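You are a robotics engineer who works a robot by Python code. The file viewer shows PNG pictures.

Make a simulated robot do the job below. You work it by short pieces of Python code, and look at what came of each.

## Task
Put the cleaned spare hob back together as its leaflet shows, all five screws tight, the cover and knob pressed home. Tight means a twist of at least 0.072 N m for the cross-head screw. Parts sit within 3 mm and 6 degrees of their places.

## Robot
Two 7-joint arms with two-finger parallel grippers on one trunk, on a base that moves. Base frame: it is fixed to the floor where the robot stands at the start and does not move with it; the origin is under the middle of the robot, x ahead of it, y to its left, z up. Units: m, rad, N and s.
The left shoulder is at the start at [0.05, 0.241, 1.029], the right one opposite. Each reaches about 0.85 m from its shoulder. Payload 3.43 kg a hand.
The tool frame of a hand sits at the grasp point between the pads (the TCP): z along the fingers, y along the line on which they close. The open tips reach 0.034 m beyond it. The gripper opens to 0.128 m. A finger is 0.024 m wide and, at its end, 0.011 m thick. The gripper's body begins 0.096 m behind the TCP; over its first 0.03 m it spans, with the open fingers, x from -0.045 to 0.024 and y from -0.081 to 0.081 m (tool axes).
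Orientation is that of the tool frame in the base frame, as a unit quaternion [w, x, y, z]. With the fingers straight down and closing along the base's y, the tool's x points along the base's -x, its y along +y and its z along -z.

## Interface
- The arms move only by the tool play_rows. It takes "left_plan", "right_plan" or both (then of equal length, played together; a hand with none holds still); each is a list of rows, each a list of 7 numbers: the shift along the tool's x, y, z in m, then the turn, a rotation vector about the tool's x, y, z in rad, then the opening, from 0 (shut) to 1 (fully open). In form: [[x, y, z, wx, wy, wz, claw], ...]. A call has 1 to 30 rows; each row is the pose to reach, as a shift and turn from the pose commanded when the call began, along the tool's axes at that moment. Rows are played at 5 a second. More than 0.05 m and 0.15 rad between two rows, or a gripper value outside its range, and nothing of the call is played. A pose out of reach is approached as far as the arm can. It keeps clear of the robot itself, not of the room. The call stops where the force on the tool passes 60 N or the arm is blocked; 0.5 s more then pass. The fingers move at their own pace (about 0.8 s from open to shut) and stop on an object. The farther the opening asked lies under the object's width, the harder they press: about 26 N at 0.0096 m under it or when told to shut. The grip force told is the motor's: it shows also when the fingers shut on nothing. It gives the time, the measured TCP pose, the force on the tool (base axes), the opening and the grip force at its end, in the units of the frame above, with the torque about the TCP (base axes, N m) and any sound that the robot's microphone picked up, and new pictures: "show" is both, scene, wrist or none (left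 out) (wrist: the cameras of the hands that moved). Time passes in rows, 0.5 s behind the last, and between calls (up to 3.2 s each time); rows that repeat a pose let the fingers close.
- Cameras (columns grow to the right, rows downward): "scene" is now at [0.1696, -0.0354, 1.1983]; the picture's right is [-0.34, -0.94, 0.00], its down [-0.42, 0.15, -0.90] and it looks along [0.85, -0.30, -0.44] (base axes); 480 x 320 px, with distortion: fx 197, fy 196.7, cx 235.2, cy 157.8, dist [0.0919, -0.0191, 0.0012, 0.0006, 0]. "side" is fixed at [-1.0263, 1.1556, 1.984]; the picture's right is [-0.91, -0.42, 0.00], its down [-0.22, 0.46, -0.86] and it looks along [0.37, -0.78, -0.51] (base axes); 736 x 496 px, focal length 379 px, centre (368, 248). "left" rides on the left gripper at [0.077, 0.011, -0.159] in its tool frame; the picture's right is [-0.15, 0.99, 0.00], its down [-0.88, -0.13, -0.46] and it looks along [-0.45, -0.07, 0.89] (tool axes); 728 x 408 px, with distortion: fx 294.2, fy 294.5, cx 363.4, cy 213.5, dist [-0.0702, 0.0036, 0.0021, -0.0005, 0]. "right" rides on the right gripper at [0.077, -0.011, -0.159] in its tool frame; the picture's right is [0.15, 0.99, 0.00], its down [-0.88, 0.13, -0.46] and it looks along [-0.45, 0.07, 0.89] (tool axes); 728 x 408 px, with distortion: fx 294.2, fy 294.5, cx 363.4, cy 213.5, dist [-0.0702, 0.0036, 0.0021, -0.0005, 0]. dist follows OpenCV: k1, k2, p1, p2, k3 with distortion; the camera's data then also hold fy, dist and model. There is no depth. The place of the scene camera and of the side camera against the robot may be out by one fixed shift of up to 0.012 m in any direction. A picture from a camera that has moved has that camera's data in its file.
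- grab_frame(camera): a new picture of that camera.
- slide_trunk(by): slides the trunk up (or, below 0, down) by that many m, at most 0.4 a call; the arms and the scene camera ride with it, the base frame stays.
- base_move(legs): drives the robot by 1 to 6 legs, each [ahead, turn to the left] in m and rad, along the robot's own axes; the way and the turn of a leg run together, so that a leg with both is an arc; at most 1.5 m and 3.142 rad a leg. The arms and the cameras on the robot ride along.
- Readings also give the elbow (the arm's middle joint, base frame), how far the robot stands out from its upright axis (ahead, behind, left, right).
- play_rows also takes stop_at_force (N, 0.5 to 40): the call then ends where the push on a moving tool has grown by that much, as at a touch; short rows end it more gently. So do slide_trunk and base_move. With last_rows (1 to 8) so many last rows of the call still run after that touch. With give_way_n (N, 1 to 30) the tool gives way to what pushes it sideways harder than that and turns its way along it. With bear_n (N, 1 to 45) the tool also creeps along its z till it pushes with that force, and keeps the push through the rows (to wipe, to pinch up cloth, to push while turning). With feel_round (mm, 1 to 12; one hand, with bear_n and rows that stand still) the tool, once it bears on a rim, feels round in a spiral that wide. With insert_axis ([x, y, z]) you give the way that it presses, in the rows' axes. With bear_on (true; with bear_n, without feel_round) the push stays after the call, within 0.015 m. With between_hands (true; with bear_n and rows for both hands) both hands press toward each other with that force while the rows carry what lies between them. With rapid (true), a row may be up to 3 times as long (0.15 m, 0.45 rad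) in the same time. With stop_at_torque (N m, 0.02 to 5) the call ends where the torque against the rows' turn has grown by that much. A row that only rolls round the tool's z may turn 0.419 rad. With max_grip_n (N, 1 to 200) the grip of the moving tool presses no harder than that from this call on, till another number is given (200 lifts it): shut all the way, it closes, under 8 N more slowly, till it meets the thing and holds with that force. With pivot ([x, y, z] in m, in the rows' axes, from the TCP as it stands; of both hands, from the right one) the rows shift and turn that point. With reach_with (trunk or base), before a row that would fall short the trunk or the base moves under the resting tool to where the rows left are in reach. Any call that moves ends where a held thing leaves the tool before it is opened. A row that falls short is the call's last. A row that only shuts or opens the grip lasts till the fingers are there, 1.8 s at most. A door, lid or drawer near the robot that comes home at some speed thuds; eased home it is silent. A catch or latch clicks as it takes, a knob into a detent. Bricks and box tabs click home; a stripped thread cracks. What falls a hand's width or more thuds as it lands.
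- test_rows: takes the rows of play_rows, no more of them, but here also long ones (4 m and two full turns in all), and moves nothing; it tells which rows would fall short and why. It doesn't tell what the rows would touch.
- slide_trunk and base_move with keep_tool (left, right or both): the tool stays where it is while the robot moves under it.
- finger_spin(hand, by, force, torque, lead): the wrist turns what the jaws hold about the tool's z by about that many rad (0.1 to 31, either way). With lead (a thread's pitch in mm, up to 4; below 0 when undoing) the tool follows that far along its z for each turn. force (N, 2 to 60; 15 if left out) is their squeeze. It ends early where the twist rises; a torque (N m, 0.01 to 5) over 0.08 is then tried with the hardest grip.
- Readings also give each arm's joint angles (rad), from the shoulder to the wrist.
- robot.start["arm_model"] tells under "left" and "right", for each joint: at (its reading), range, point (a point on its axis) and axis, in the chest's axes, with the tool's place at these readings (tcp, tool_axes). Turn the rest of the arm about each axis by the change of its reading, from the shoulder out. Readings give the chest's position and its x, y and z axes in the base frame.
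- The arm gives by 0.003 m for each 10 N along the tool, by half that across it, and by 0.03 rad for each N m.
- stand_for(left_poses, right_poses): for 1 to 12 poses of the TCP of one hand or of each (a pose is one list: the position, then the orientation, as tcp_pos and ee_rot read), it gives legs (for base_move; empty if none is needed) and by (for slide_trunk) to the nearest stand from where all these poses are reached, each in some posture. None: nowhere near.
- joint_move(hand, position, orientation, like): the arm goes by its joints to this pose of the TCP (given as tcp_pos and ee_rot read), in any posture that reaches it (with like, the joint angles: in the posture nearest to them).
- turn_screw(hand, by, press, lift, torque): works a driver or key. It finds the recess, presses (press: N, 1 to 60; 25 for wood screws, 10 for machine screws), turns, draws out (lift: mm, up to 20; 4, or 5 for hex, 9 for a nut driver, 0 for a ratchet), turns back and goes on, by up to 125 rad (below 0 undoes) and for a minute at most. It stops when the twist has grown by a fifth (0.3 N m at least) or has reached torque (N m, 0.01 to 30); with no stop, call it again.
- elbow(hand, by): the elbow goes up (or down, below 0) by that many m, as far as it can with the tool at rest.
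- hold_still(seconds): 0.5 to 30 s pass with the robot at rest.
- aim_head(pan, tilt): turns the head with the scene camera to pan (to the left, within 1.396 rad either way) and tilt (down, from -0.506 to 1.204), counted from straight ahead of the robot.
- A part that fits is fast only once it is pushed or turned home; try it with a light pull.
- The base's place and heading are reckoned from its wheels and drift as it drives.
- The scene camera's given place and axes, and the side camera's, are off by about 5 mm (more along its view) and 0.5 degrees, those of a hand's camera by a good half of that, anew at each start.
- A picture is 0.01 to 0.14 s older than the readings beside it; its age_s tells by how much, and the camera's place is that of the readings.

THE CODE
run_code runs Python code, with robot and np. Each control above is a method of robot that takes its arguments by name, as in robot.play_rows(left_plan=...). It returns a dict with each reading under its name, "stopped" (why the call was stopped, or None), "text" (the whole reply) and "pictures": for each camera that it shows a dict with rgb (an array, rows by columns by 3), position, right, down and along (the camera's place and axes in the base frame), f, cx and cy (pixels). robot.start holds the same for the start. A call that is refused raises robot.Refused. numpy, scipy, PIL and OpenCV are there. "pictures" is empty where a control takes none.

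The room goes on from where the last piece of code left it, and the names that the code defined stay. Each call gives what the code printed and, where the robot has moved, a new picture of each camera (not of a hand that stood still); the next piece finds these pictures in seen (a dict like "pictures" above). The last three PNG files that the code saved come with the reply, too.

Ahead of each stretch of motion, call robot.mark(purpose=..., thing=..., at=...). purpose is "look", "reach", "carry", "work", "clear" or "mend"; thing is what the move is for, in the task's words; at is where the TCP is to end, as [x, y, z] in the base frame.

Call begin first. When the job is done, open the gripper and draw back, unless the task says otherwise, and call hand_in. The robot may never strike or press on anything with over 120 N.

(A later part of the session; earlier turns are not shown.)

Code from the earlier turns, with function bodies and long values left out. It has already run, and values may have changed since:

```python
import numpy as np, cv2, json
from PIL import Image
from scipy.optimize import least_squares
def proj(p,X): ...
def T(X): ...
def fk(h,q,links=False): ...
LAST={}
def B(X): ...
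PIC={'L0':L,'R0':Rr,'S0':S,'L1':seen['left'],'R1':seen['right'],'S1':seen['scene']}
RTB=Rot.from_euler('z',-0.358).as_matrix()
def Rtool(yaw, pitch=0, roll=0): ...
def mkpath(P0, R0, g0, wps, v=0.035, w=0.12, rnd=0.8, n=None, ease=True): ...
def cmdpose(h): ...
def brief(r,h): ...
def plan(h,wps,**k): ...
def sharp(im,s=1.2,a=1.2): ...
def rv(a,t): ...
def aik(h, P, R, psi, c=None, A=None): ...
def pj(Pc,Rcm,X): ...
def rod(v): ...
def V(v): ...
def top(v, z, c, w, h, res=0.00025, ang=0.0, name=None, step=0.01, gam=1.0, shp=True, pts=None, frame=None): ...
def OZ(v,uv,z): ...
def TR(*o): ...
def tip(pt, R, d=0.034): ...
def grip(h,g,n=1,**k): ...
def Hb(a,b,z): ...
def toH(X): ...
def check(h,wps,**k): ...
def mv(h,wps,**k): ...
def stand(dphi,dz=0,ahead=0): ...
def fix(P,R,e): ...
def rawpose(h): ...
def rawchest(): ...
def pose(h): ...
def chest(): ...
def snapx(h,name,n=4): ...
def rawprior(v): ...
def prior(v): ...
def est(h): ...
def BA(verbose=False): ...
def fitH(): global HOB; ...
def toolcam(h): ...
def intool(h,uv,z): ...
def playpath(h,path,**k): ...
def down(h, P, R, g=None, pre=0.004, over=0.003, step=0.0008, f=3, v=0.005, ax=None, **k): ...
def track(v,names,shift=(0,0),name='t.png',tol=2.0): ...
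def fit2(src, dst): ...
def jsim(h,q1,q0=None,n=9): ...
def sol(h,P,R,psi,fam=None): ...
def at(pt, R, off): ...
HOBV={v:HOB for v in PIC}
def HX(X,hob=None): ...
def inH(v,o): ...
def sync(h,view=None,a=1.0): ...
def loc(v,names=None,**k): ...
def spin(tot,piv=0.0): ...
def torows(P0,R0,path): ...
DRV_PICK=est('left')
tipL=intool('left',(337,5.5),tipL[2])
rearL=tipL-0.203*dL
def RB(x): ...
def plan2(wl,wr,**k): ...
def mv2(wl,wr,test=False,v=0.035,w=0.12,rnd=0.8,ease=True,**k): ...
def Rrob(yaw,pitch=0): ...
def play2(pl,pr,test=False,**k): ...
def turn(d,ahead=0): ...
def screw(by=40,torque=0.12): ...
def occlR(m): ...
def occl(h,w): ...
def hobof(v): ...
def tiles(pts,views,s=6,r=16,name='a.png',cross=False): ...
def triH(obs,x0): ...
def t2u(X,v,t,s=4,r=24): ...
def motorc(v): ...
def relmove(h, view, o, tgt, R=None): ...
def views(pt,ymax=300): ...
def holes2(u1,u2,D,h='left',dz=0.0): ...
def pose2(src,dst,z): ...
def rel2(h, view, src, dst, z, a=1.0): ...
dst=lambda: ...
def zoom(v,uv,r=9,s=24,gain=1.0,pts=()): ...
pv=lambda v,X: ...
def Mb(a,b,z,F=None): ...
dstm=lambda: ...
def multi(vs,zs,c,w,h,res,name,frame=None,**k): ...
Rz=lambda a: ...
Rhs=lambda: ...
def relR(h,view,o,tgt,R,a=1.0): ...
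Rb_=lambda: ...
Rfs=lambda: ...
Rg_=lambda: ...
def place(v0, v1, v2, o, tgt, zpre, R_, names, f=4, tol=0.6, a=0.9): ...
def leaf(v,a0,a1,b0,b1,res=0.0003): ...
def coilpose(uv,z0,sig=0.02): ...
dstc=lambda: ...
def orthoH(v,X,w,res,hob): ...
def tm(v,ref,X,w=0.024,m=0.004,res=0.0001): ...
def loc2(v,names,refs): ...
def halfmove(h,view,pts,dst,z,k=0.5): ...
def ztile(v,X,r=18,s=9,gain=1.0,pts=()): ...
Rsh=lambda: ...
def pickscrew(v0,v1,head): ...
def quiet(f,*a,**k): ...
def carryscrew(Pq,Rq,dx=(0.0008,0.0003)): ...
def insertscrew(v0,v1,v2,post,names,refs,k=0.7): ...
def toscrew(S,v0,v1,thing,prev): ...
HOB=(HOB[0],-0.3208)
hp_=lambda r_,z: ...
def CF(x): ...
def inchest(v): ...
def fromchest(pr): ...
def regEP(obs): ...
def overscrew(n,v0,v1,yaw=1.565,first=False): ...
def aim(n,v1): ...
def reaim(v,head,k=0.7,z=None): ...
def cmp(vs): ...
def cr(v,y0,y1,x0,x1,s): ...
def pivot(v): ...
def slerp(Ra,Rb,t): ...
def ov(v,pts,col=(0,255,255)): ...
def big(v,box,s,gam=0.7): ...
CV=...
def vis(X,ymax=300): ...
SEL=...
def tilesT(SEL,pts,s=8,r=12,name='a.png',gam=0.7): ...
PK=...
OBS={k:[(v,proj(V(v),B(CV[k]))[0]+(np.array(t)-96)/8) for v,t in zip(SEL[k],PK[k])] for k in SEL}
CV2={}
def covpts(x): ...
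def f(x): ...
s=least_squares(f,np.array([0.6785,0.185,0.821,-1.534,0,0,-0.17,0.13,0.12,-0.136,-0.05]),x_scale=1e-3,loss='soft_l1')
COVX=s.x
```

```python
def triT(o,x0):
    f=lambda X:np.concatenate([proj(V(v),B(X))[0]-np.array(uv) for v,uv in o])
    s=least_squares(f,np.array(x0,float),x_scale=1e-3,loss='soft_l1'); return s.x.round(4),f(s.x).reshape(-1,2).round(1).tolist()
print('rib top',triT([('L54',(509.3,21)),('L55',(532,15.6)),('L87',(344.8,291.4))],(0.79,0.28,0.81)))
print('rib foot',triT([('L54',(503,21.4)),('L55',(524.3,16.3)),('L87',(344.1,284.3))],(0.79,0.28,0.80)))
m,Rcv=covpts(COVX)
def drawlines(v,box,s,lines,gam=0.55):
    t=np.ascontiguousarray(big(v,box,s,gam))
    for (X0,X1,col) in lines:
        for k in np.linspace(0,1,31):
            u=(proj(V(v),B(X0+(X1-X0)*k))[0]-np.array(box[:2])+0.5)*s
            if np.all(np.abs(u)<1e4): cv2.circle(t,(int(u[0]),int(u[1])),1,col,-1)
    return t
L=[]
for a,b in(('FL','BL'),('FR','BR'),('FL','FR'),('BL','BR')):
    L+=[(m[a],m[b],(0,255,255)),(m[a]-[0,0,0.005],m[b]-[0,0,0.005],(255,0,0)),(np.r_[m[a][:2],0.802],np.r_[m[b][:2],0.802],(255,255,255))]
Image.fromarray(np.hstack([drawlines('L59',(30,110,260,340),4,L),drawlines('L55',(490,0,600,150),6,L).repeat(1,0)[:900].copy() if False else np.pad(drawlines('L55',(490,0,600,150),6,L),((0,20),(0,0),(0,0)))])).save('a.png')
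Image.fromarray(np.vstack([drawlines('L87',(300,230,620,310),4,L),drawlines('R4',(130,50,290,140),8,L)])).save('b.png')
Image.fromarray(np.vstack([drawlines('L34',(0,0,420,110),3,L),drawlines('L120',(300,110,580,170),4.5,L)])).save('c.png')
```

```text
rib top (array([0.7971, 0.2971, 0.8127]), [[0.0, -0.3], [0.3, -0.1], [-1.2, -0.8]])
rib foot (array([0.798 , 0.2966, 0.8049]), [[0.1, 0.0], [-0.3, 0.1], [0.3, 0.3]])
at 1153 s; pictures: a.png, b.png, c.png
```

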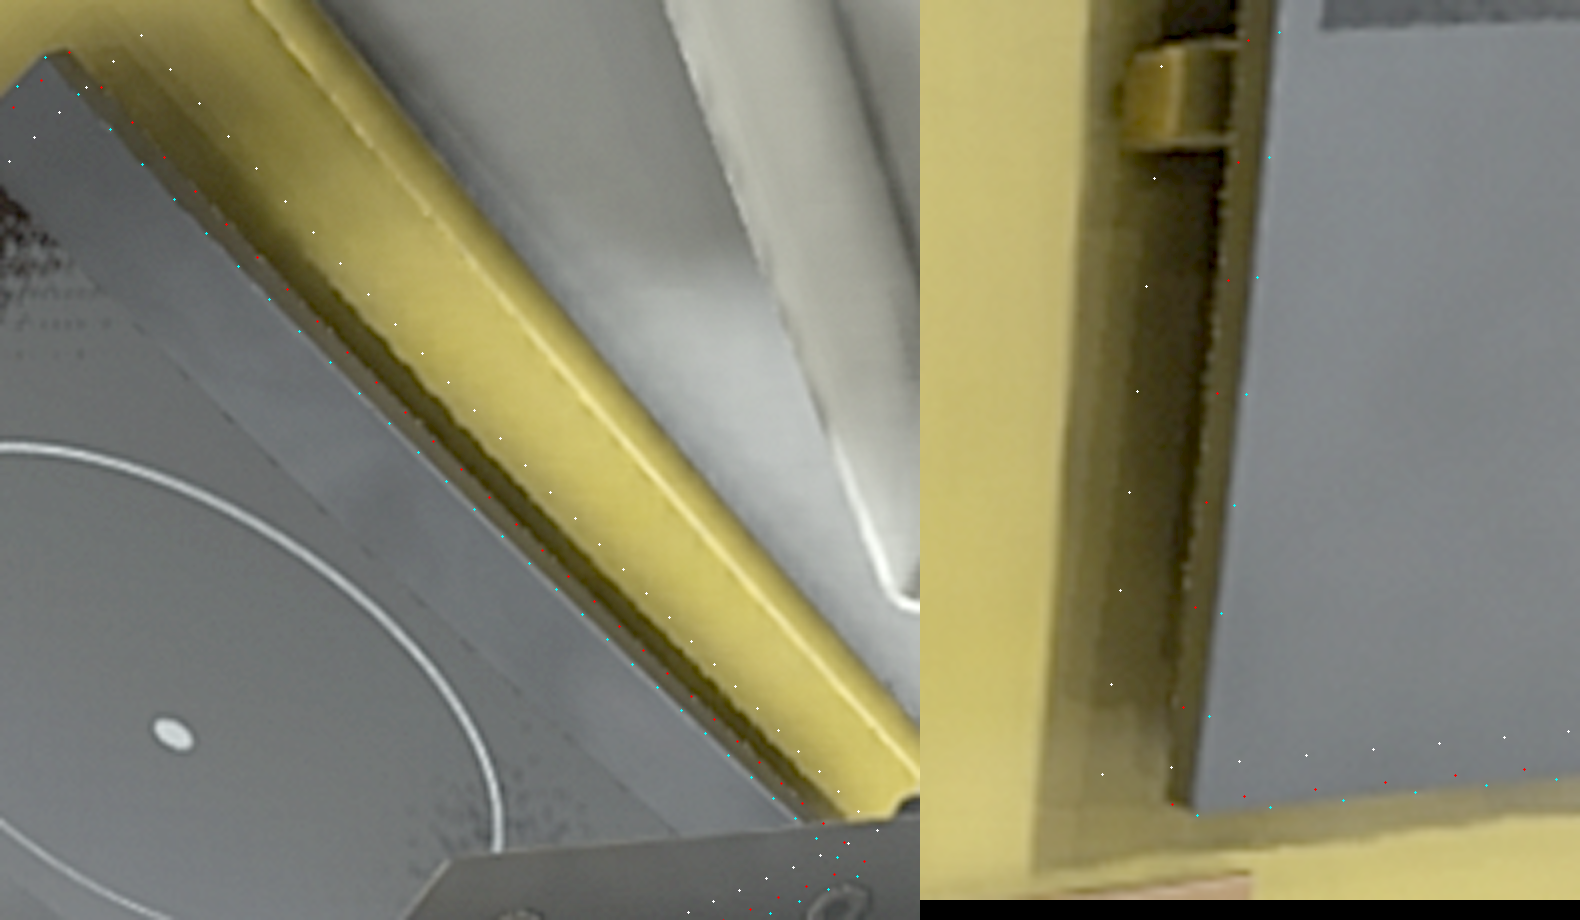

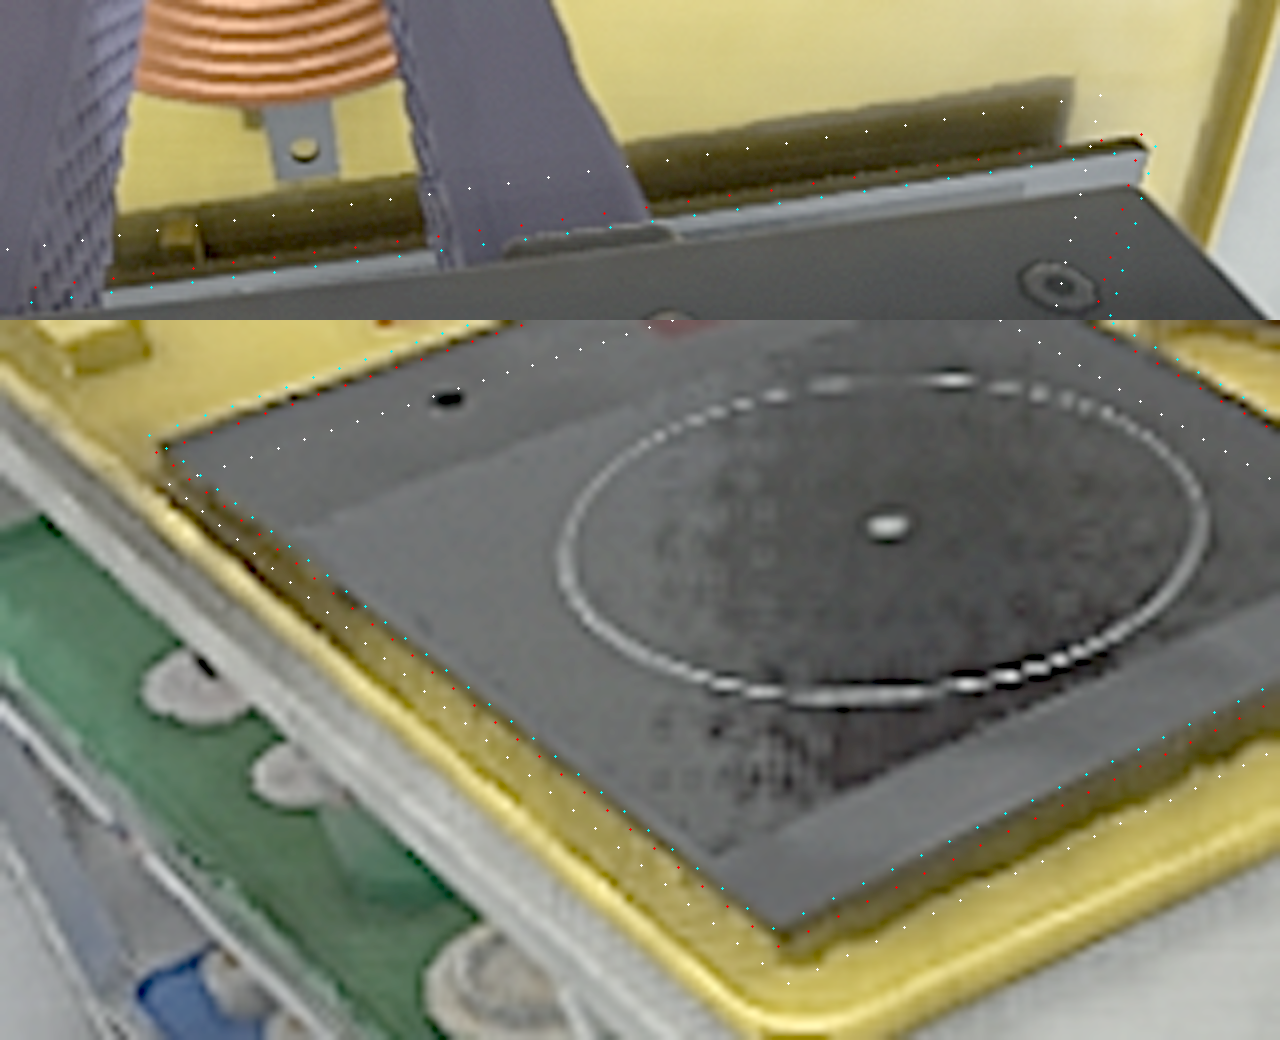

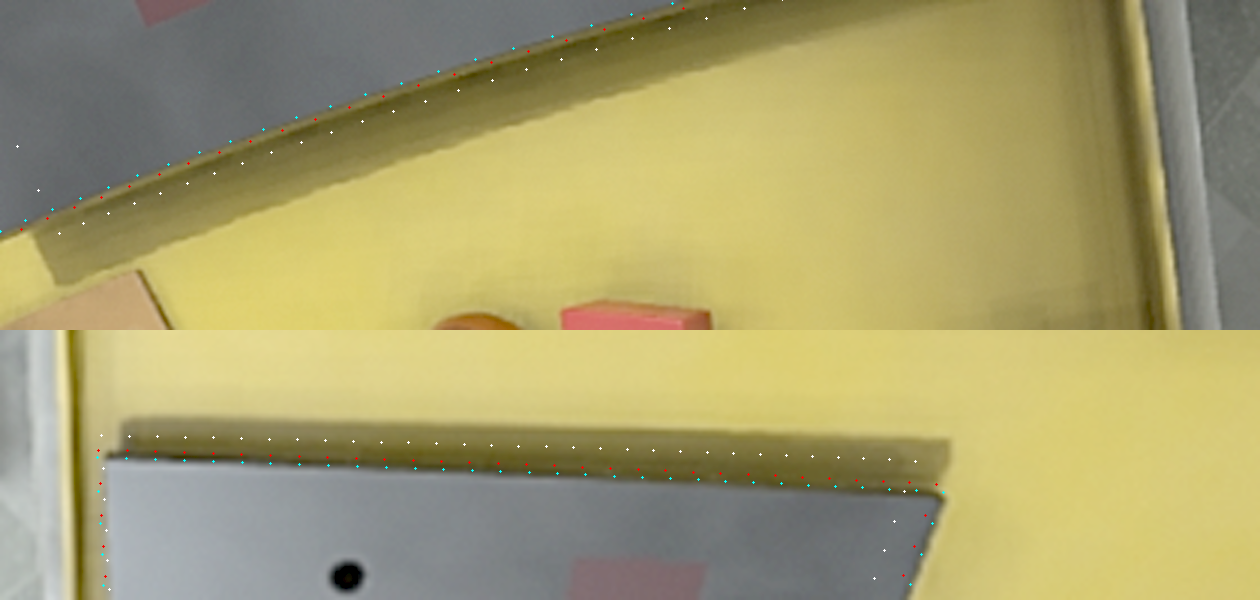

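```python
for v in ['L22','L84','L6','L25','L70','L78','L121','L122','L115','R16','R23','L3','R4','L46']: print(v,T(V(v)['position']).round(3))
def prof(v,z,v0,v1,u0=0.515,u1=0.575,res=0.0002):
    im=top(v,z,((u0+u1)/2,(v0+v1)/2),abs(v1-v0),u1-u0,res,gam=0.7); cv2.putText(im,v,(40,im.shape[0]-8),0,.6,(0,255,255),2); return im
rows=[]
for z in(0.812,0.818):
    rows.append(np.hstack([prof(v,z,a,a+0.04) for v,a in(('L22',0.33),('L84',0.33),('L6',0.33),('L121',0.32),('L70',0.22),('L122',0.24),('R4',0.2))]))
    rows.append(np.hstack([prof(v,z,a,a+0.04) for v,a in(('L115',0.04),('R16',0.05),('R23',0.04),('L3',0.04),('R15',0.04),('R4',0.05),('L46',0.04))]))
Image.fromarray(np.vstack(rows)).save('a.png')
```

```text
L22 [0.555 0.37  1.006]
L84 [0.735 0.473 0.999]
L6 [0.739 0.372 1.106]
L25 [0.761 0.241 1.093]
L70 [0.768 0.388 1.021]
L78 [0.726 0.381 1.021]
L121 [0.589 0.379 1.213]
L122 [0.594 0.362 1.141]
L115 [ 0.898 -0.098  1.034]
R16 [ 0.884 -0.078  1.184]
R23 [ 0.837 -0.221  1.184]
L3 [ 0.739 -0.235  1.1  ]
R4 [ 0.373 -0.389  1.168]
L46 [0.667 0.421 1.174]
Traceback (most recent call last):
  File "code243", line 8, in <module>
    Image.fromarray(np.vstack(rows)).save('a.png')
                    ~~~~~~~~~^^^^^^
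ValueError: all the input array dimensions except for the concatenation axis must match exactly, but along dimension 1, the array at index 0 has size 1395 and the array at index 1 has size 1398
at 1153 s; pictures: none, as the robot has not moved
```

```python
Image.fromarray(np.vstack([x[:,:1390] for x in rows])).save('a.png')
```

```text
at 1153 s; pictures: a.png
```

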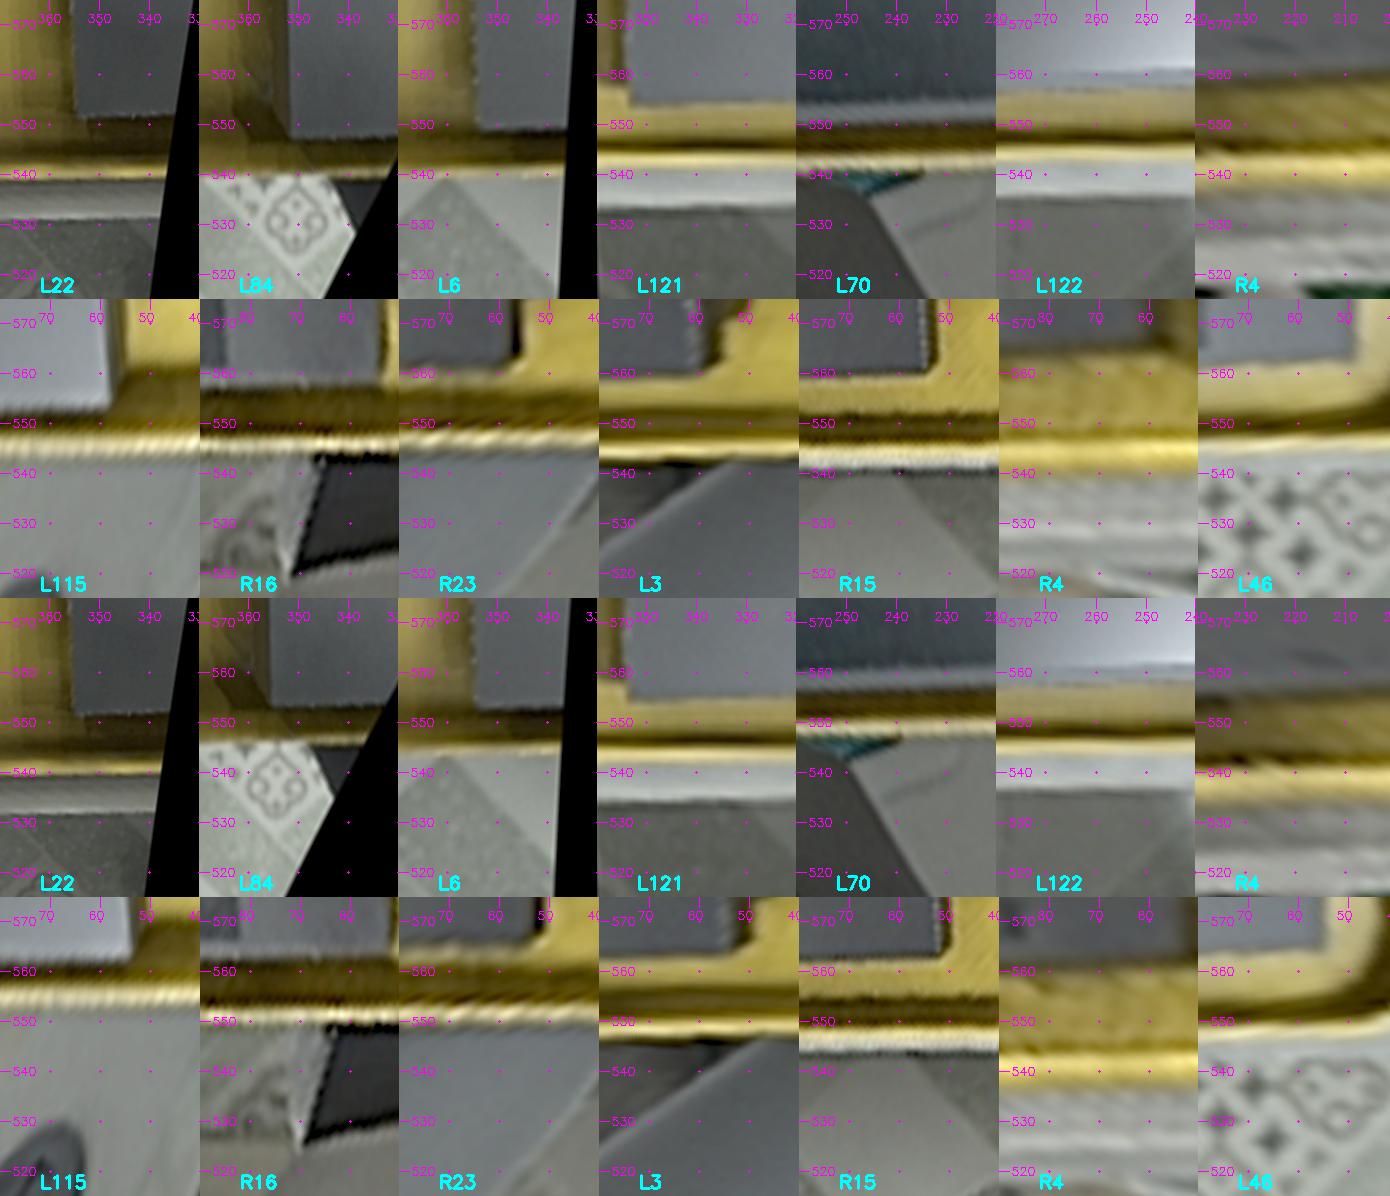

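```python
BT=np.array([0.2069,0.0154])
def chestat(hd,z):
    A=RTB@Rz(hd); return B((*BT,z))+A@np.array([0.0035,0,0]),A
print(chestat(0.194,1.2023),chest())
C0=np.array([0.6774,0.2088]); Y0=-1.5342; C1=Hb(-0.0205,-0.001,0)[:2]; Y1=HOB[1]; print(C1)
def covpose(t): return C0+(C1-C0)*t,Y0+(Y1-Y0)*t
def hands(c,y,ztip,outL=True,outR=True,gap=0.0):
    b=np.array([-np.sin(y),np.cos(y)]); yb=y+np.pi/2
    RL_=Rtool(yb+np.pi if outL else yb); RR_=Rtool(yb if outR else yb+np.pi)
    return (B((*(c+b*(0.132+gap)),ztip+0.0374)),RL_),(B((*(c-b*(0.132+gap)),ztip+0.0374)),RR_)
def sols(h,P,R,c,A,psis):
    o=[]
    for psi in psis:
        for q,mg,e in aik(h,P,R,np.radians(psi),c,A):
            if q[5]>0 and mg>0.08: o.append((psi,'a' if q[1]<np.pi/2 else 'b',q,mg))
    return o
for hd in(-0.1,-0.2,-0.3):
  for z in(1.12,1.18):
    c,A=chestat(hd,z); print('== heading',hd,'z',z)
    for h,i in(('left',0),('right',1)):
        s=''
        for t,zt in((0,0.812),(0,0.89),(0.33,0.89),(0.66,0.89),(1,0.89),(1,0.857)):
            P,R=hands(*covpose(t),zt)[i]; o=[x for x in aik(h,P,R,np.radians(90),c,A) if x[0][5]>0 and x[0][1]<np.pi/2]
            s+=(' [q1 %.1f q2 %.1f q4 %.2f q6 %.2f q7 %.2f]'%tuple(o[0][0][[0,1,3,5,6]]) if o else ' [none]')
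        print(h,s)
```

```text
(array([ 0.2026, -0.0586,  1.2023]), array([[ 0.9866,  0.1633,  0.    ],
       [-0.1633,  0.9866,  0.    ],
       [ 0.    ,  0.    ,  1.    ]])) (array([ 0.2037, -0.056 ,  1.2023]), array([[ 0.9873,  0.1588,  0.0001],
       [-0.1588,  0.9873,  0.    ],
       [-0.0001,  0.    ,  1.    ]]))
[ 0.7472 -0.1932]
== heading -0.1 z 1.12
left  [q1 1.5 q2 0.6 q4 1.19 q6 1.52 q7 0.71] [q1 1.7 q2 0.6 q4 1.19 q6 1.64 q7 0.71] [q1 1.6 q2 0.4 q4 1.03 q6 1.64 q7 1.18] [q1 1.6 q2 0.2 q4 0.88 q6 1.64 q7 1.66] [q1 1.6 q2 -0.2 q4 0.55 q6 1.64 q7 2.09] [q1 1.6 q2 -0.2 q4 0.57 q6 1.59 q7 2.10]
right  [q1 1.5 q2 -0.5 q4 1.15 q6 1.52 q7 -1.64] [q1 1.6 q2 -0.5 q4 1.14 q6 1.64 q7 -1.64] [q1 1.6 q2 0.1 q4 1.72 q6 1.64 q7 -2.07] [q1 1.7 q2 0.6 q4 1.81 q6 1.63 q7 -2.87] [q1 1.7 q2 0.8 q4 1.47 q6 1.64 q7 2.46] [q1 1.6 q2 0.8 q4 1.48 q6 1.59 q7 2.46]
== heading -0.1 z 1.18
left  [q1 1.4 q2 0.6 q4 1.14 q6 1.42 q7 0.69] [q1 1.5 q2 0.6 q4 1.20 q6 1.54 q7 0.72] [q1 1.5 q2 0.4 q4 1.04 q6 1.54 q7 1.18] [q1 1.5 q2 0.2 q4 0.89 q6 1.54 q7 1.67] [q1 1.5 q2 -0.2 q4 0.57 q6 1.54 q7 2.10] [q1 1.5 q2 -0.2 q4 0.54 q6 1.49 q7 2.09]
right  [q1 1.4 q2 -0.5 q4 1.10 q6 1.42 q7 -1.66] [q1 1.5 q2 -0.5 q4 1.15 q6 1.54 q7 -1.64] [q1 1.5 q2 0.1 q4 1.73 q6 1.55 q7 -2.07] [q1 1.5 q2 0.6 q4 1.82 q6 1.55 q7 -2.86] [q1 1.5 q2 0.8 q4 1.48 q6 1.55 q7 2.46] [q1 1.5 q2 0.8 q4 1.46 q6 1.49 q7 2.45]
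== heading -0.2 z 1.12
left  [q1 1.5 q2 0.8 q4 1.33 q6 1.52 q7 0.77] [q1 1.7 q2 0.8 q4 1.33 q6 1.64 q7 0.77] [q1 1.7 q2 0.6 q4 1.20 q6 1.64 q7 1.26] [q1 1.6 q2 0.4 q4 1.08 q6 1.64 q7 1.76] [q1 1.6 q2 0.0 q4 0.83 q6 1.64 q7 2.25] [q1 1.6 q2 0.0 q4 0.85 q6 1.59 q7 2.25]
right  [q1 1.5 q2 -0.6 q4 1.03 q6 1.52 q7 -1.73] [q1 1.7 q2 -0.6 q4 1.03 q6 1.64 q7 -1.74] [q1 1.6 q2 -0.0 q4 1.62 q6 1.64 q7 -2.15] [q1 1.6 q2 0.5 q4 1.70 q6 1.64 q7 -2.93] [q1 1.7 q2 0.6 q4 1.34 q6 1.64 q7 2.40] [q1 1.6 q2 0.6 q4 1.35 q6 1.59 q7 2.40]
== heading -0.2 z 1.18
left  [q1 1.4 q2 0.8 q4 1.29 q6 1.42 q7 0.76] [q1 1.5 q2 0.8 q4 1.34 q6 1.55 q7 0.77] [q1 1.5 q2 0.6 q4 1.21 q6 1.54 q7 1.26] [q1 1.5 q2 0.4 q4 1.09 q6 1.54 q7 1.77] [q1 1.5 q2 0.0 q4 0.85 q6 1.54 q7 2.25] [q1 1.5 q2 0.0 q4 0.83 q6 1.49 q7 2.24]
right  [q1 1.4 q2 -0.6 q4 0.98 q6 1.42 q7 -1.76] [q1 1.5 q2 -0.6 q4 1.04 q6 1.54 q7 -1.73] [q1 1.5 q2 0.0 q4 1.63 q6 1.55 q7 -2.15] [q1 1.5 q2 0.5 q4 1.71 q6 1.55 q7 -2.93] [q1 1.5 q2 0.6 q4 1.35 q6 1.55 q7 2.40] [q1 1.5 q2 0.6 q4 1.33 q6 1.49 q7 2.40]
== heading -0.3 z 1.12
left  [q1 1.5 q2 1.0 q4 1.46 q6 1.52 q7 0.82] [q1 1.7 q2 1.0 q4 1.45 q6 1.64 q7 0.81] [q1 1.7 q2 0.8 q4 1.34 q6 1.64 q7 1.32] [q1 1.7 q2 0.5 q4 1.24 q6 1.64 q7 1.84] [q1 1.6 q2 0.2 q4 1.04 q6 1.64 q7 2.36] [q1 1.6 q2 0.2 q4 1.05 q6 1.59 q7 2.36]
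right  [q1 1.5 q2 -0.7 q4 0.92 q6 1.52 q7 -1.83] [q1 1.7 q2 -0.7 q4 0.91 q6 1.64 q7 -1.83] [q1 1.6 q2 -0.1 q4 1.52 q6 1.64 q7 -2.23] [q1 1.6 q2 0.3 q4 1.58 q6 1.64 q7 -3.00] [q1 1.6 q2 0.5 q4 1.19 q6 1.64 q7 2.33] [q1 1.6 q2 0.5 q4 1.20 q6 1.59 q7 2.33]
== heading -0.3 z 1.18
left  [q1 1.3 q2 1.0 q4 1.42 q6 1.43 q7 0.80] [q1 1.5 q2 1.0 q4 1.46 q6 1.55 q7 0.82] [q1 1.5 q2 0.8 q4 1.35 q6 1.55 q7 1.32] [q1 1.5 q2 0.5 q4 1.25 q6 1.55 q7 1.85] [q1 1.5 q2 0.2 q4 1.05 q6 1.54 q7 2.36] [q1 1.5 q2 0.2 q4 1.04 q6 1.49 q7 2.35]
right  [q1 1.4 q2 -0.7 q4 0.86 q6 1.42 q7 -1.86] [q1 1.5 q2 -0.7 q4 0.92 q6 1.54 q7 -1.83] [q1 1.5 q2 -0.1 q4 1.53 q6 1.55 q7 -2.23] [q1 1.5 q2 0.3 q4 1.59 q6 1.55 q7 -3.00] [q1 1.5 q2 0.5 q4 1.20 q6 1.54 q7 2.33] [q1 1.5 q2 0.4 q4 1.18 q6 1.49 q7 2.33]
at 1153 s; pictures: none, as the robot has not moved
```

```python
robot.mark(purpose='clear',thing='screwdriver',at=(pose('right')[0]-pose('right')[1][:,2]*0.085).tolist())
r=grip('right',0.37); brief(r,'left')
sync('right'); P0,R0=cmdpose('right')
EG=np.array([0.012,0,0.0374]); Rg=Rtool(HOB[1]+np.pi,-0.15); Ph=at(Hb(0.1245,-0.002,0.868),Rg,EG)
print(T(Ph),(RTB.T@Rg).round(2))
P1=P0-R0[:,2]*0.085; Pm=0.3*P1+0.7*Ph; Pm[2]=0.985
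w=[(P1,R0,0.37),(Pm,slerp(R0,Rg,0.8),0.37),(Ph+[0,0,0.03],Rg,0.37),(Ph,Rg,0.37)]
path,_=plan('right',w); print(len(path))
for p in path[::2]: print(T(p[0]).round(3),T(p[0]+0.0374*p[1][:,2]).round(3))
print(check('right',w))
```

```text
right T [0.6139 0.198  1.0057] z [-0.185  0.882 -0.433] xang -1.364 F [ 0.0236  0.2224 -0.2   ] M [0.0, 0.02, 0.0] w 0.0469 gf 0.1 q [1.094, 0.541, -1.274, 1.784, -1.346, 0.7, -0.688]
  stopped: None | right joints allow a turn about the tool's z of: [5.585, -2.269]
left T [0.6059 0.2506 1.0063] z [ 0.042 -0.21  -0.977] xang -1.357 F [-0.2453  0.6556  0.3   ] M [0.01, 0.01, -0.04] w 0.0263 gf 26.2 q [-0.887, 2.501, 0.805, 1.909, -0.976, 0.967, 2.47]
  stopped: None | right joints allow a turn about the tool's z of: [5.585, -2.269]
[ 0.8679 -0.2344  0.9032] [[ 0.94 -0.32  0.14]
 [-0.31 -0.95 -0.05]
 [ 0.15  0.   -0.99]]
25
[0.616 0.19  1.01 ] [0.609 0.223 0.994]
[0.627 0.14  1.033] [0.62  0.173 1.017]
[0.646 0.099 1.037] [0.643 0.132 1.02 ]
[0.668 0.066 1.03 ] [0.669 0.098 1.01 ]
[0.689 0.034 1.022] [0.694 0.063 0.999]
[0.711 0.001 1.015] [0.719 0.027 0.989]
[ 0.732 -0.031  1.007] [ 0.743 -0.009  0.979]
[ 0.754 -0.063  1.   ] [ 0.766 -0.046  0.969]
[ 0.776 -0.096  0.992] [ 0.787 -0.084  0.959]
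[ 0.799 -0.132  0.982] [ 0.81  -0.125  0.947]
[ 0.832 -0.181  0.959] [ 0.841 -0.178  0.923]
[ 0.862 -0.225  0.928] [ 0.867 -0.227  0.891]
[ 0.868 -0.234  0.903] [ 0.873 -0.236  0.866]
True
at 1154 s; pictures: scene, right, side
```

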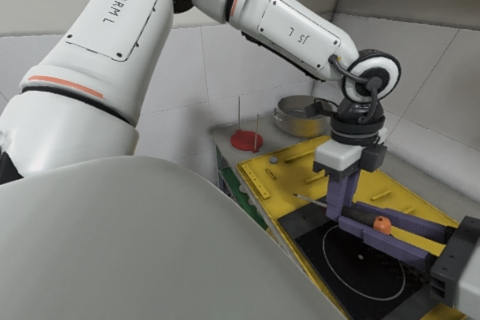

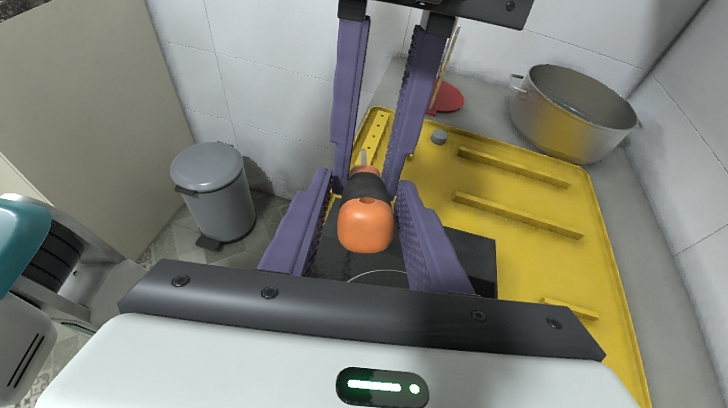

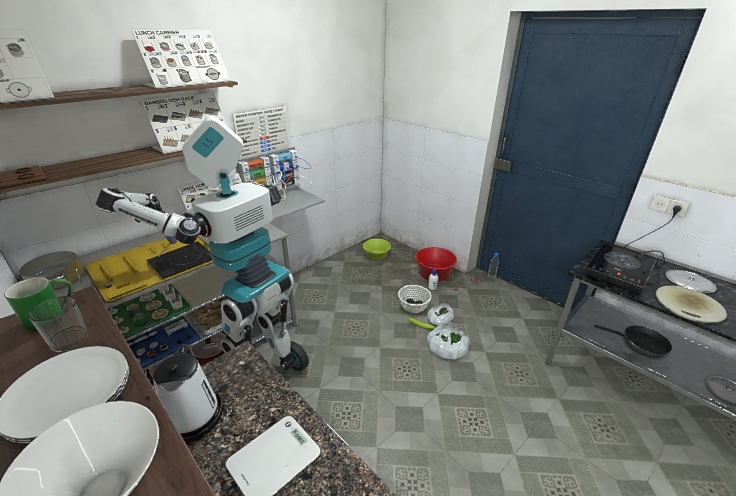

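```python
robot.mark(purpose='reach',thing='grille',at=Ph.tolist())
r=mv('right',w)
snapx('right','R43'); HOBV['R43']=HOB; snapx('left','L124')
print('edge',inH('R43',EG))
g=[(0.121,b) for b in(-0.05,0,0.05)]+[(0.126,b) for b in(-0.05,0,0.05)]
a1=top('R43',0.8495,(0.115,0),0.16,0.06,0.00012,frame=HOB,pts=g,gam=0.8)
a2=top('R43',0.858,(0.115,0),0.16,0.06,0.00012,frame=HOB,pts=[(0.127,0),(0.129,0)],gam=0.8)
Image.fromarray(np.vstack([a1,a2])).save('a.png')
```

```text
right T [ 0.8715 -0.2353  0.9051] z [ 0.141 -0.049 -0.989] xang 2.825 F [ 0.3275 -0.3046  0.5   ] M [-0.06, -0.02, -0.02] w 0.0469 gf 0.0 q [1.393, 0.789, -1.468, 1.15, -1.794, 1.405, 0.887]
  stopped: None | right joints allow a turn about the tool's z of: [2.094, -3.84]
  err mm [ 3.6 -0.9  1.9] rot [-0.002   0.0012  0.0038]
edge [127.3739  -0.8284 870.0353]
at 1159 s; pictures: scene, right, side, a.png
```

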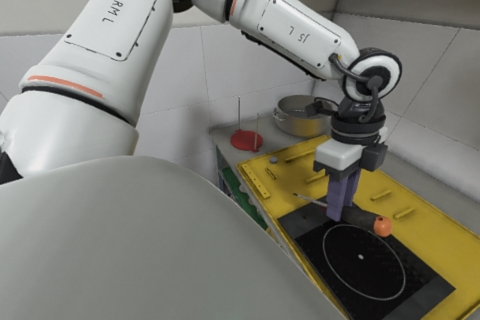

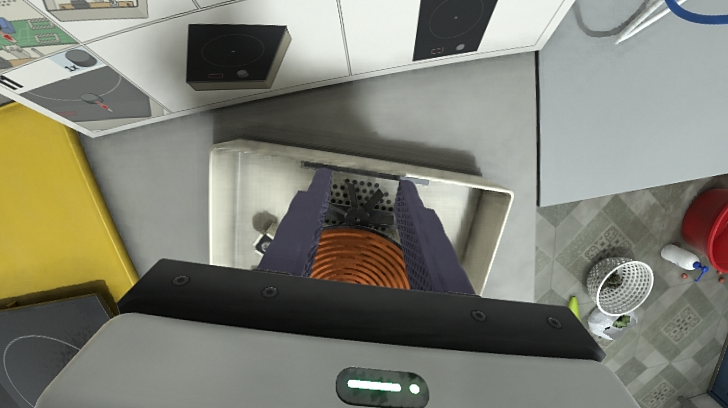

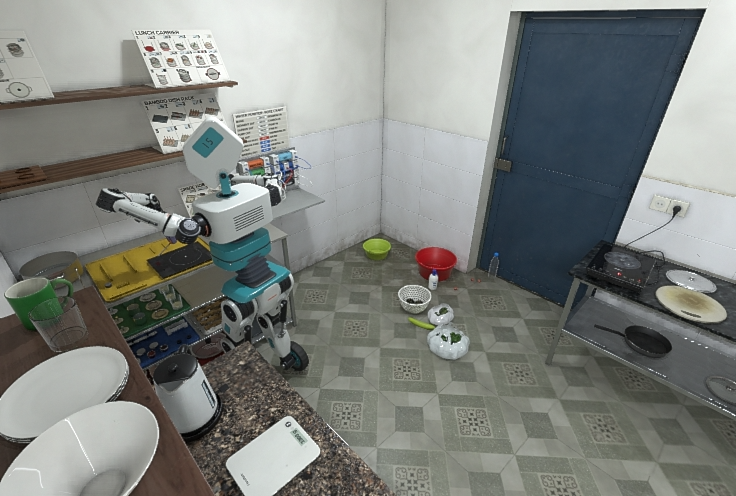

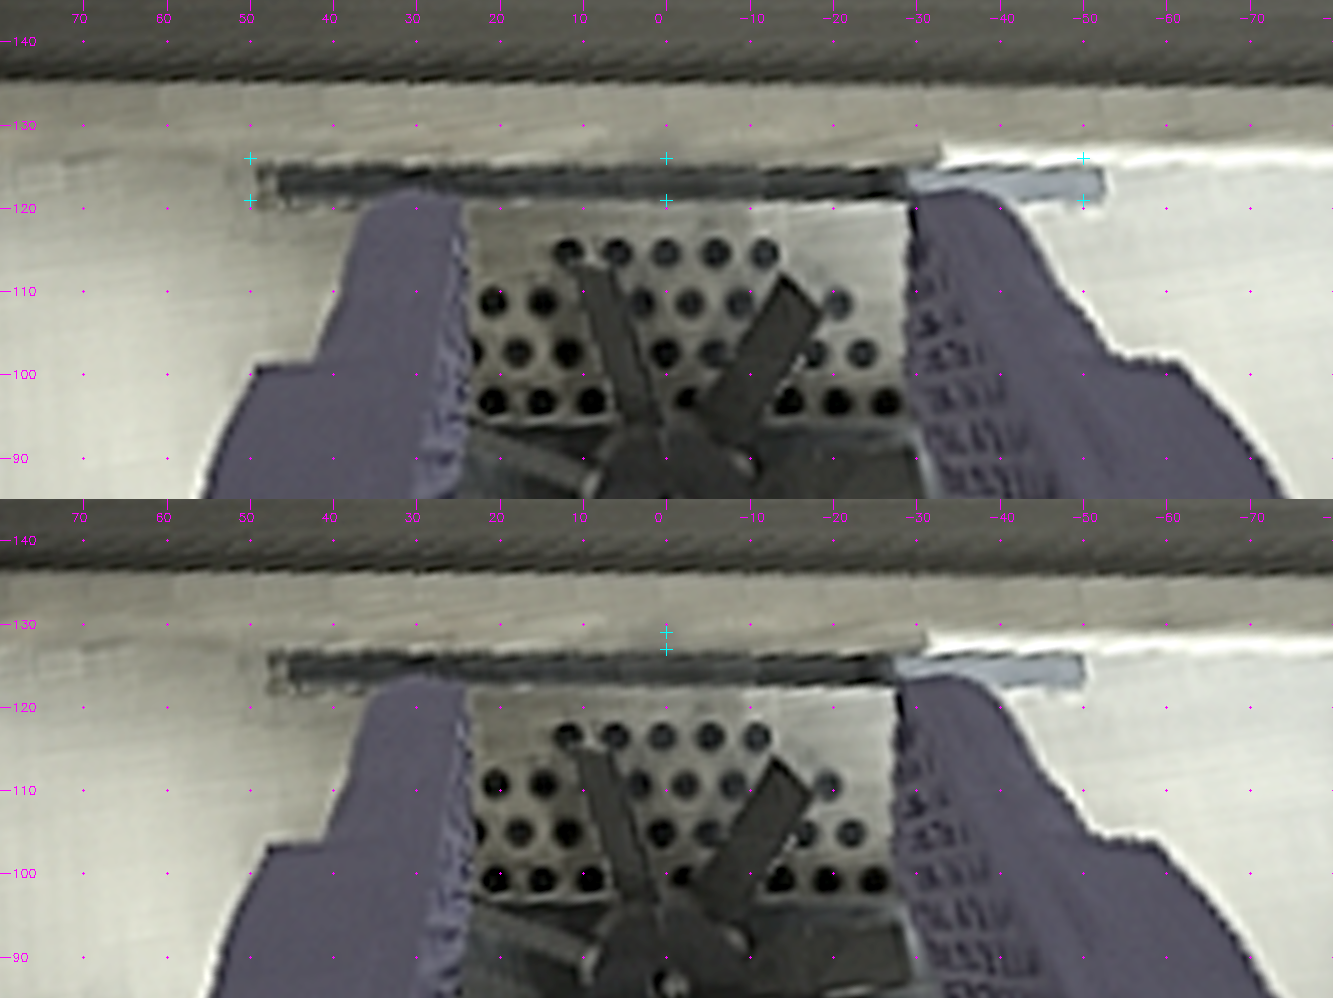

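```python
sync('right','R43'); P0,R0=cmdpose('right')
Pa=at(Hb(0.1247,-0.0015,0.861),R0,EG); Pb=at(Hb(0.1255,-0.0015,0.8505),R0,EG)
robot.mark(purpose='work',thing='grille',at=Pb.tolist())
path=mkpath(P0,R0,0.37,[(Pa,R0,0.37),(Pb+[0,0,0.002],R0,0.37)],v=0.004,ease=False,rnd=0)
path+=[(Pb+[0,0,0.002-0.0008*(i+1)],R0,0.37) for i in range(9)]
r=playpath('right',path,stop_at_force=7)
snapx('right','R44'); HOBV['R44']=HOB; print('edge',inH('R44',EG))
a1=top('R44',0.8495,(0.115,0),0.16,0.06,0.00012,frame=HOB,pts=g,gam=0.8)
Image.fromarray(a1).save('a.png')
```

```text
right T [ 0.8691 -0.2336  0.8836] z [ 0.147 -0.05  -0.988] xang 2.827 F [-0.1543 -2.7269  4.2   ] M [-0.07, -0.07, -0.01] w 0.0472 gf 0.1 q [1.356, 0.787, -1.473, 1.148, -1.81, 1.36, 0.895]
  stopped: None | right joints allow a turn about the tool's z of: [2.094, -3.84]
edge [125.7754  -1.1255 848.8465]
at 1162 s; pictures: scene, right, side, a.png
```

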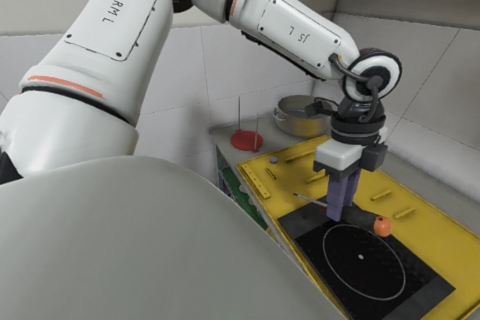

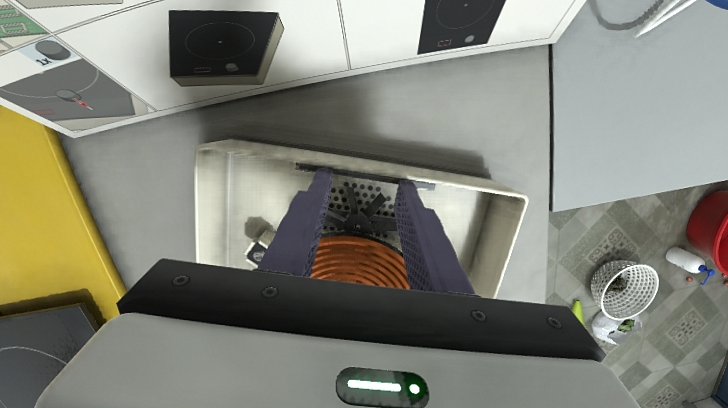

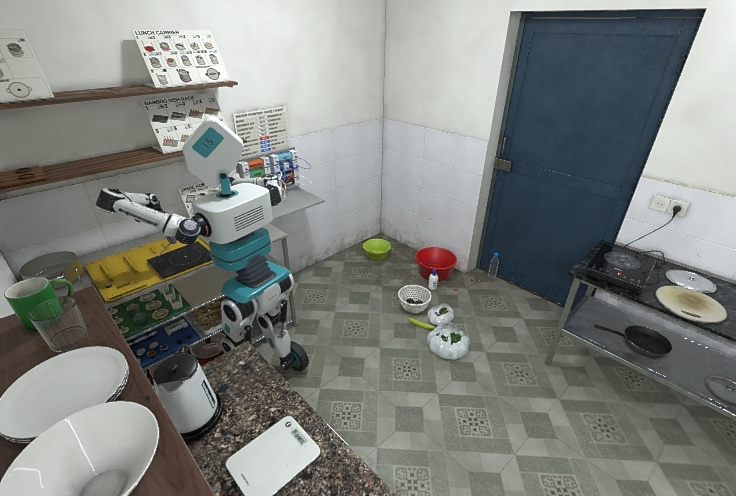

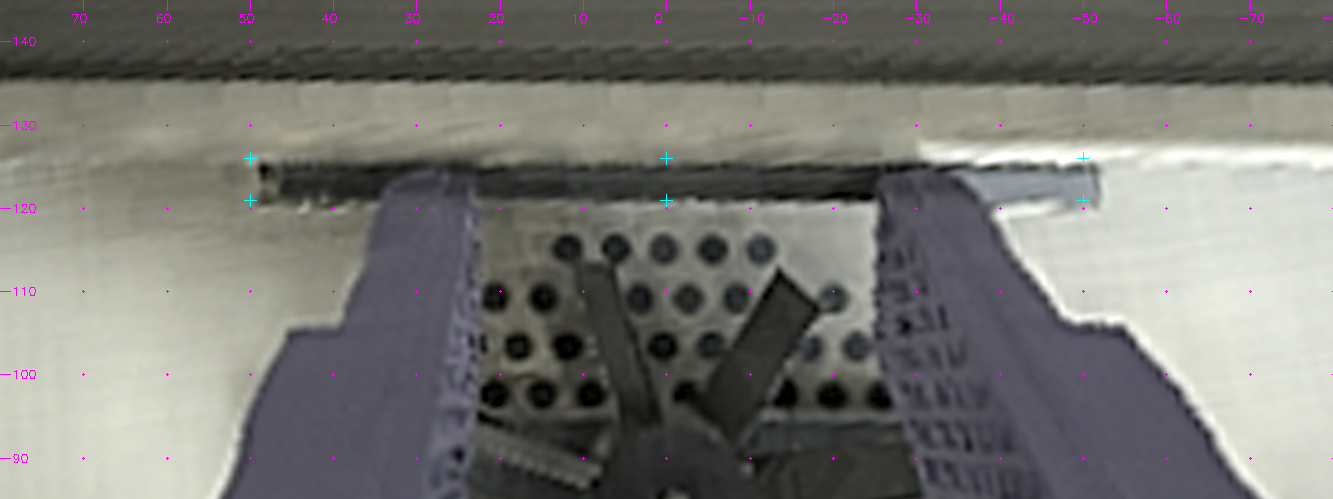

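```python
P0,R0=cmdpose('right')
r=playpath('right',[(P0-[0,0,0.0007*(i+1)],R0,0.37) for i in range(4)]+[(P0-[0,0,0.0028],R0,0.37)],stop_at_force=11)
snapx('right','R45'); HOBV['R45']=HOB; print('edge',inH('R45',EG))
```

```text
right T [ 0.8693 -0.2338  0.8834] z [ 0.153 -0.052 -0.987] xang 2.825 F [-1.9217 -2.8543  9.5   ] M [-0.13, -0.07, -0.01] w 0.0472 gf 0.0 q [1.354, 0.787, -1.473, 1.15, -1.813, 1.356, 0.897]
  stopped: None | right joints allow a turn about the tool's z of: [2.094, -3.84]
edge [125.876   -0.8324 849.2718]
at 1164 s; pictures: scene, side
```

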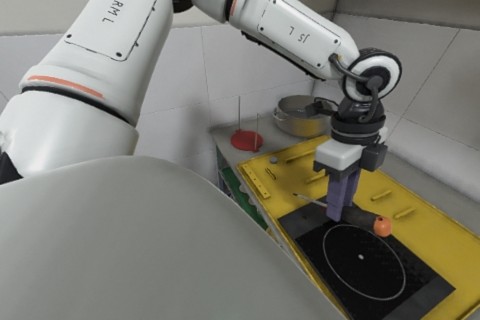

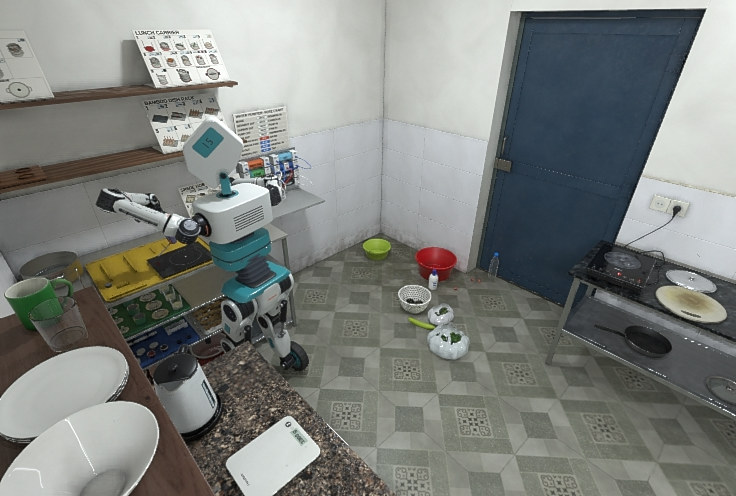

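```python
print(DRV_PICK if 'DRV_PICK' in globals() else None)
def emu(P,R,hd,z=None):
    c,A=chest(); c2,A2=chestat(hd,c[2] if z is None else z); return c+A@(A2.T@(P-c2)),A@A2.T@R
Rd=Rtool(np.pi+0.115,-0.18); Pd=B((0.809,0.590,0.843))
sync('left','L124'); P0,R0=cmdpose('left')
print('rear',T(Pd+Rd@rearL),'tip',T(Pd+Rd@tipL))
def tst(h,wps,**k):
    path,rows=plan(h,wps,**k); rr=rows if len(rows)<=30 else [rows[i] for i in np.linspace(0,len(rows)-1,30).round().astype(int)]
    t=robot.test_rows(**{h+'_plan':rr}); print(len(rows),t['text'][:600]); return t
for hd in(-0.22,-0.3,-0.4):
    w=[(*emu(Pd+[0,0,0.10],Rd,hd),0),(*emu(Pd,Rd,hd),0)]
    print(hd); t=tst('left',w)
print(t.keys())
```

```text
(array([0.9645, 0.2693, 0.8427]), array([[ 0.9539, -0.2436,  0.1755],
       [-0.2402, -0.9699, -0.0407],
       [ 0.1801, -0.0034, -0.9836]]))
rear [0.7312 0.5825 0.8212] tip [0.9328 0.603  0.8092]
-0.22
21 left hand would fall short: row 19, 20, 21 (row 19: joint 1 at its end (1 is at the shoulder); short by 0.006 m and 0.0 rad; another posture of the arm reaches the last pose; with reach_with the robot looks for a place from which the rows are in reach)
-0.3
22 left hand would fall short: row 21, 22 (row 21: joint 1 at its end (1 is at the shoulder); short by 0.006 m and 0.0 rad; another posture of the arm reaches the last pose; with reach_with the robot looks for a place from which the rows are in reach)
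-0.4
23 every row is in reach
dict_keys(['stopped', 'text', 'every row is in reach', 'pictures'])
at 1164 s; pictures: scene, side
```

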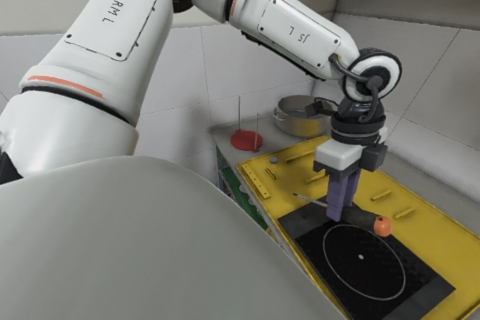

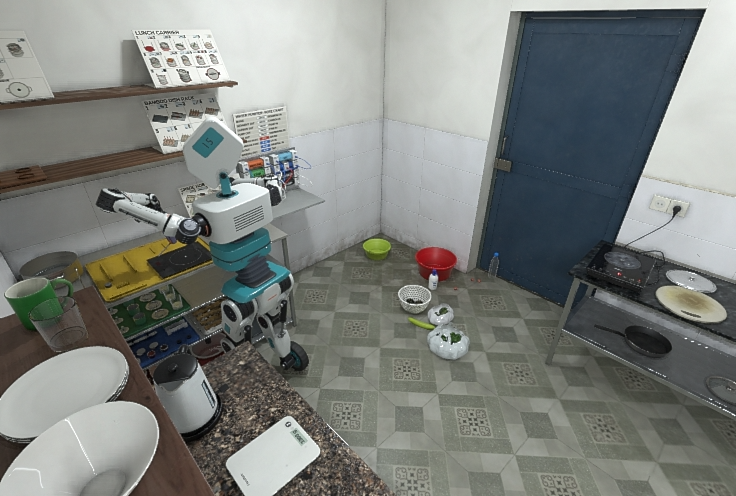

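```python
HD1=-0.27
c2,A2=chestat(HD1,chest()[0][2]); q0=np.array(LAST['left_joint angles'])
for psi in(70,85,100):
  for q1,mg,e in aik('left',Pd+[0,0,0.07],Rd,np.radians(psi),c2,A2):
    if q1[5]>0 and q1[0]>0.5:
        print(psi,q1.round(2),round(mg,2))
        if psi==85:
          QD=q1
          for t in np.linspace(0,1,9):
            P,R,pts,_=fk('left',q0+(q1-q0)*t,True); P=c2+A2@P; R=A2@R; print('  ',T(P).round(3),'tip',T(P+R@tipL).round(3),'elbow',T(c2+A2@pts[3]).round(2),'wrist',T(c2+A2@pts[5]).round(2))
sync('right','R45'); P0,R0=cmdpose('right')
Rw=Rtool(np.pi+0.037+0.094); Pw=CF((0.41,-0.13,-0.23))
robot.mark(purpose='clear',thing='grille',at=Pw.tolist())
r=mv('right',[(P0+B(Hb(-0.004,0,0.04))-B(Hb(0,0,0)),R0,0.37),(P0+B(Hb(-0.04,0.01,0.075))-B(Hb(0,0,0)),None,0.45),(Pw,Rw,0.7)])
```

```text
70 [ 0.73  1.25 -0.48  0.88 -1.9   1.45 -0.14] 0.56
85 [ 1.    1.34 -0.97  0.88 -1.67  1.34 -0.11] 0.67
   [0.665 0.042 1.007] tip [0.692 0.141 0.927] elbow [0.57 0.35 1.35] wrist [0.68 0.09 1.24]
   [0.772 0.154 1.062] tip [0.82  0.255 0.998] elbow [0.52 0.4  1.37] wrist [0.73 0.19 1.29]
   [0.826 0.286 1.112] tip [0.885 0.392 1.067] elbow [0.48 0.44 1.37] wrist [0.74 0.3  1.33]
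   [0.835 0.416 1.132] tip [0.901 0.523 1.104] elbow [0.44 0.48 1.34] wrist [0.73 0.41 1.34]
   [0.819 0.521 1.114] tip [0.892 0.626 1.095] elbow [0.41 0.51 1.31] wrist [0.71 0.51 1.32]
   [0.798 0.588 1.064] tip [0.883 0.684 1.048] elbow [0.41 0.53 1.26] wrist [0.7  0.57 1.28]
   [0.786 0.616 1.002] tip [0.887 0.694 0.982] elbow [0.42 0.53 1.22] wrist [0.71 0.61 1.22]
   [0.79  0.611 0.946] tip [0.906 0.661 0.92 ] elbow [0.44 0.52 1.18] wrist [0.73 0.61 1.17]
   [0.809 0.59  0.913] tip [0.933 0.603 0.879] elbow [0.48 0.5  1.16] wrist [0.77 0.59 1.15]
100 [ 1.49  1.36 -1.69  0.88 -1.43  1.23 -0.11] 0.78
right T [ 0.6368 -0.0271  0.9664] z [-0.005  0.003 -1.   ] xang -3.018 F [-0.1172 -0.2574  0.1   ] M [-0.02, 0.01, -0.02] w 0.0895 gf 0.0 q [1.468, 0.646, -1.436, 1.948, -1.616, 1.667, 1.367]
  stopped: None | right joints allow a turn about the tool's z of: [1.571, -4.363]
  err mm [-0.5 -1.1 -5.3] rot [ 0.0029  0.0049 -0.0074]
at 1167 s; pictures: scene, right, side
```

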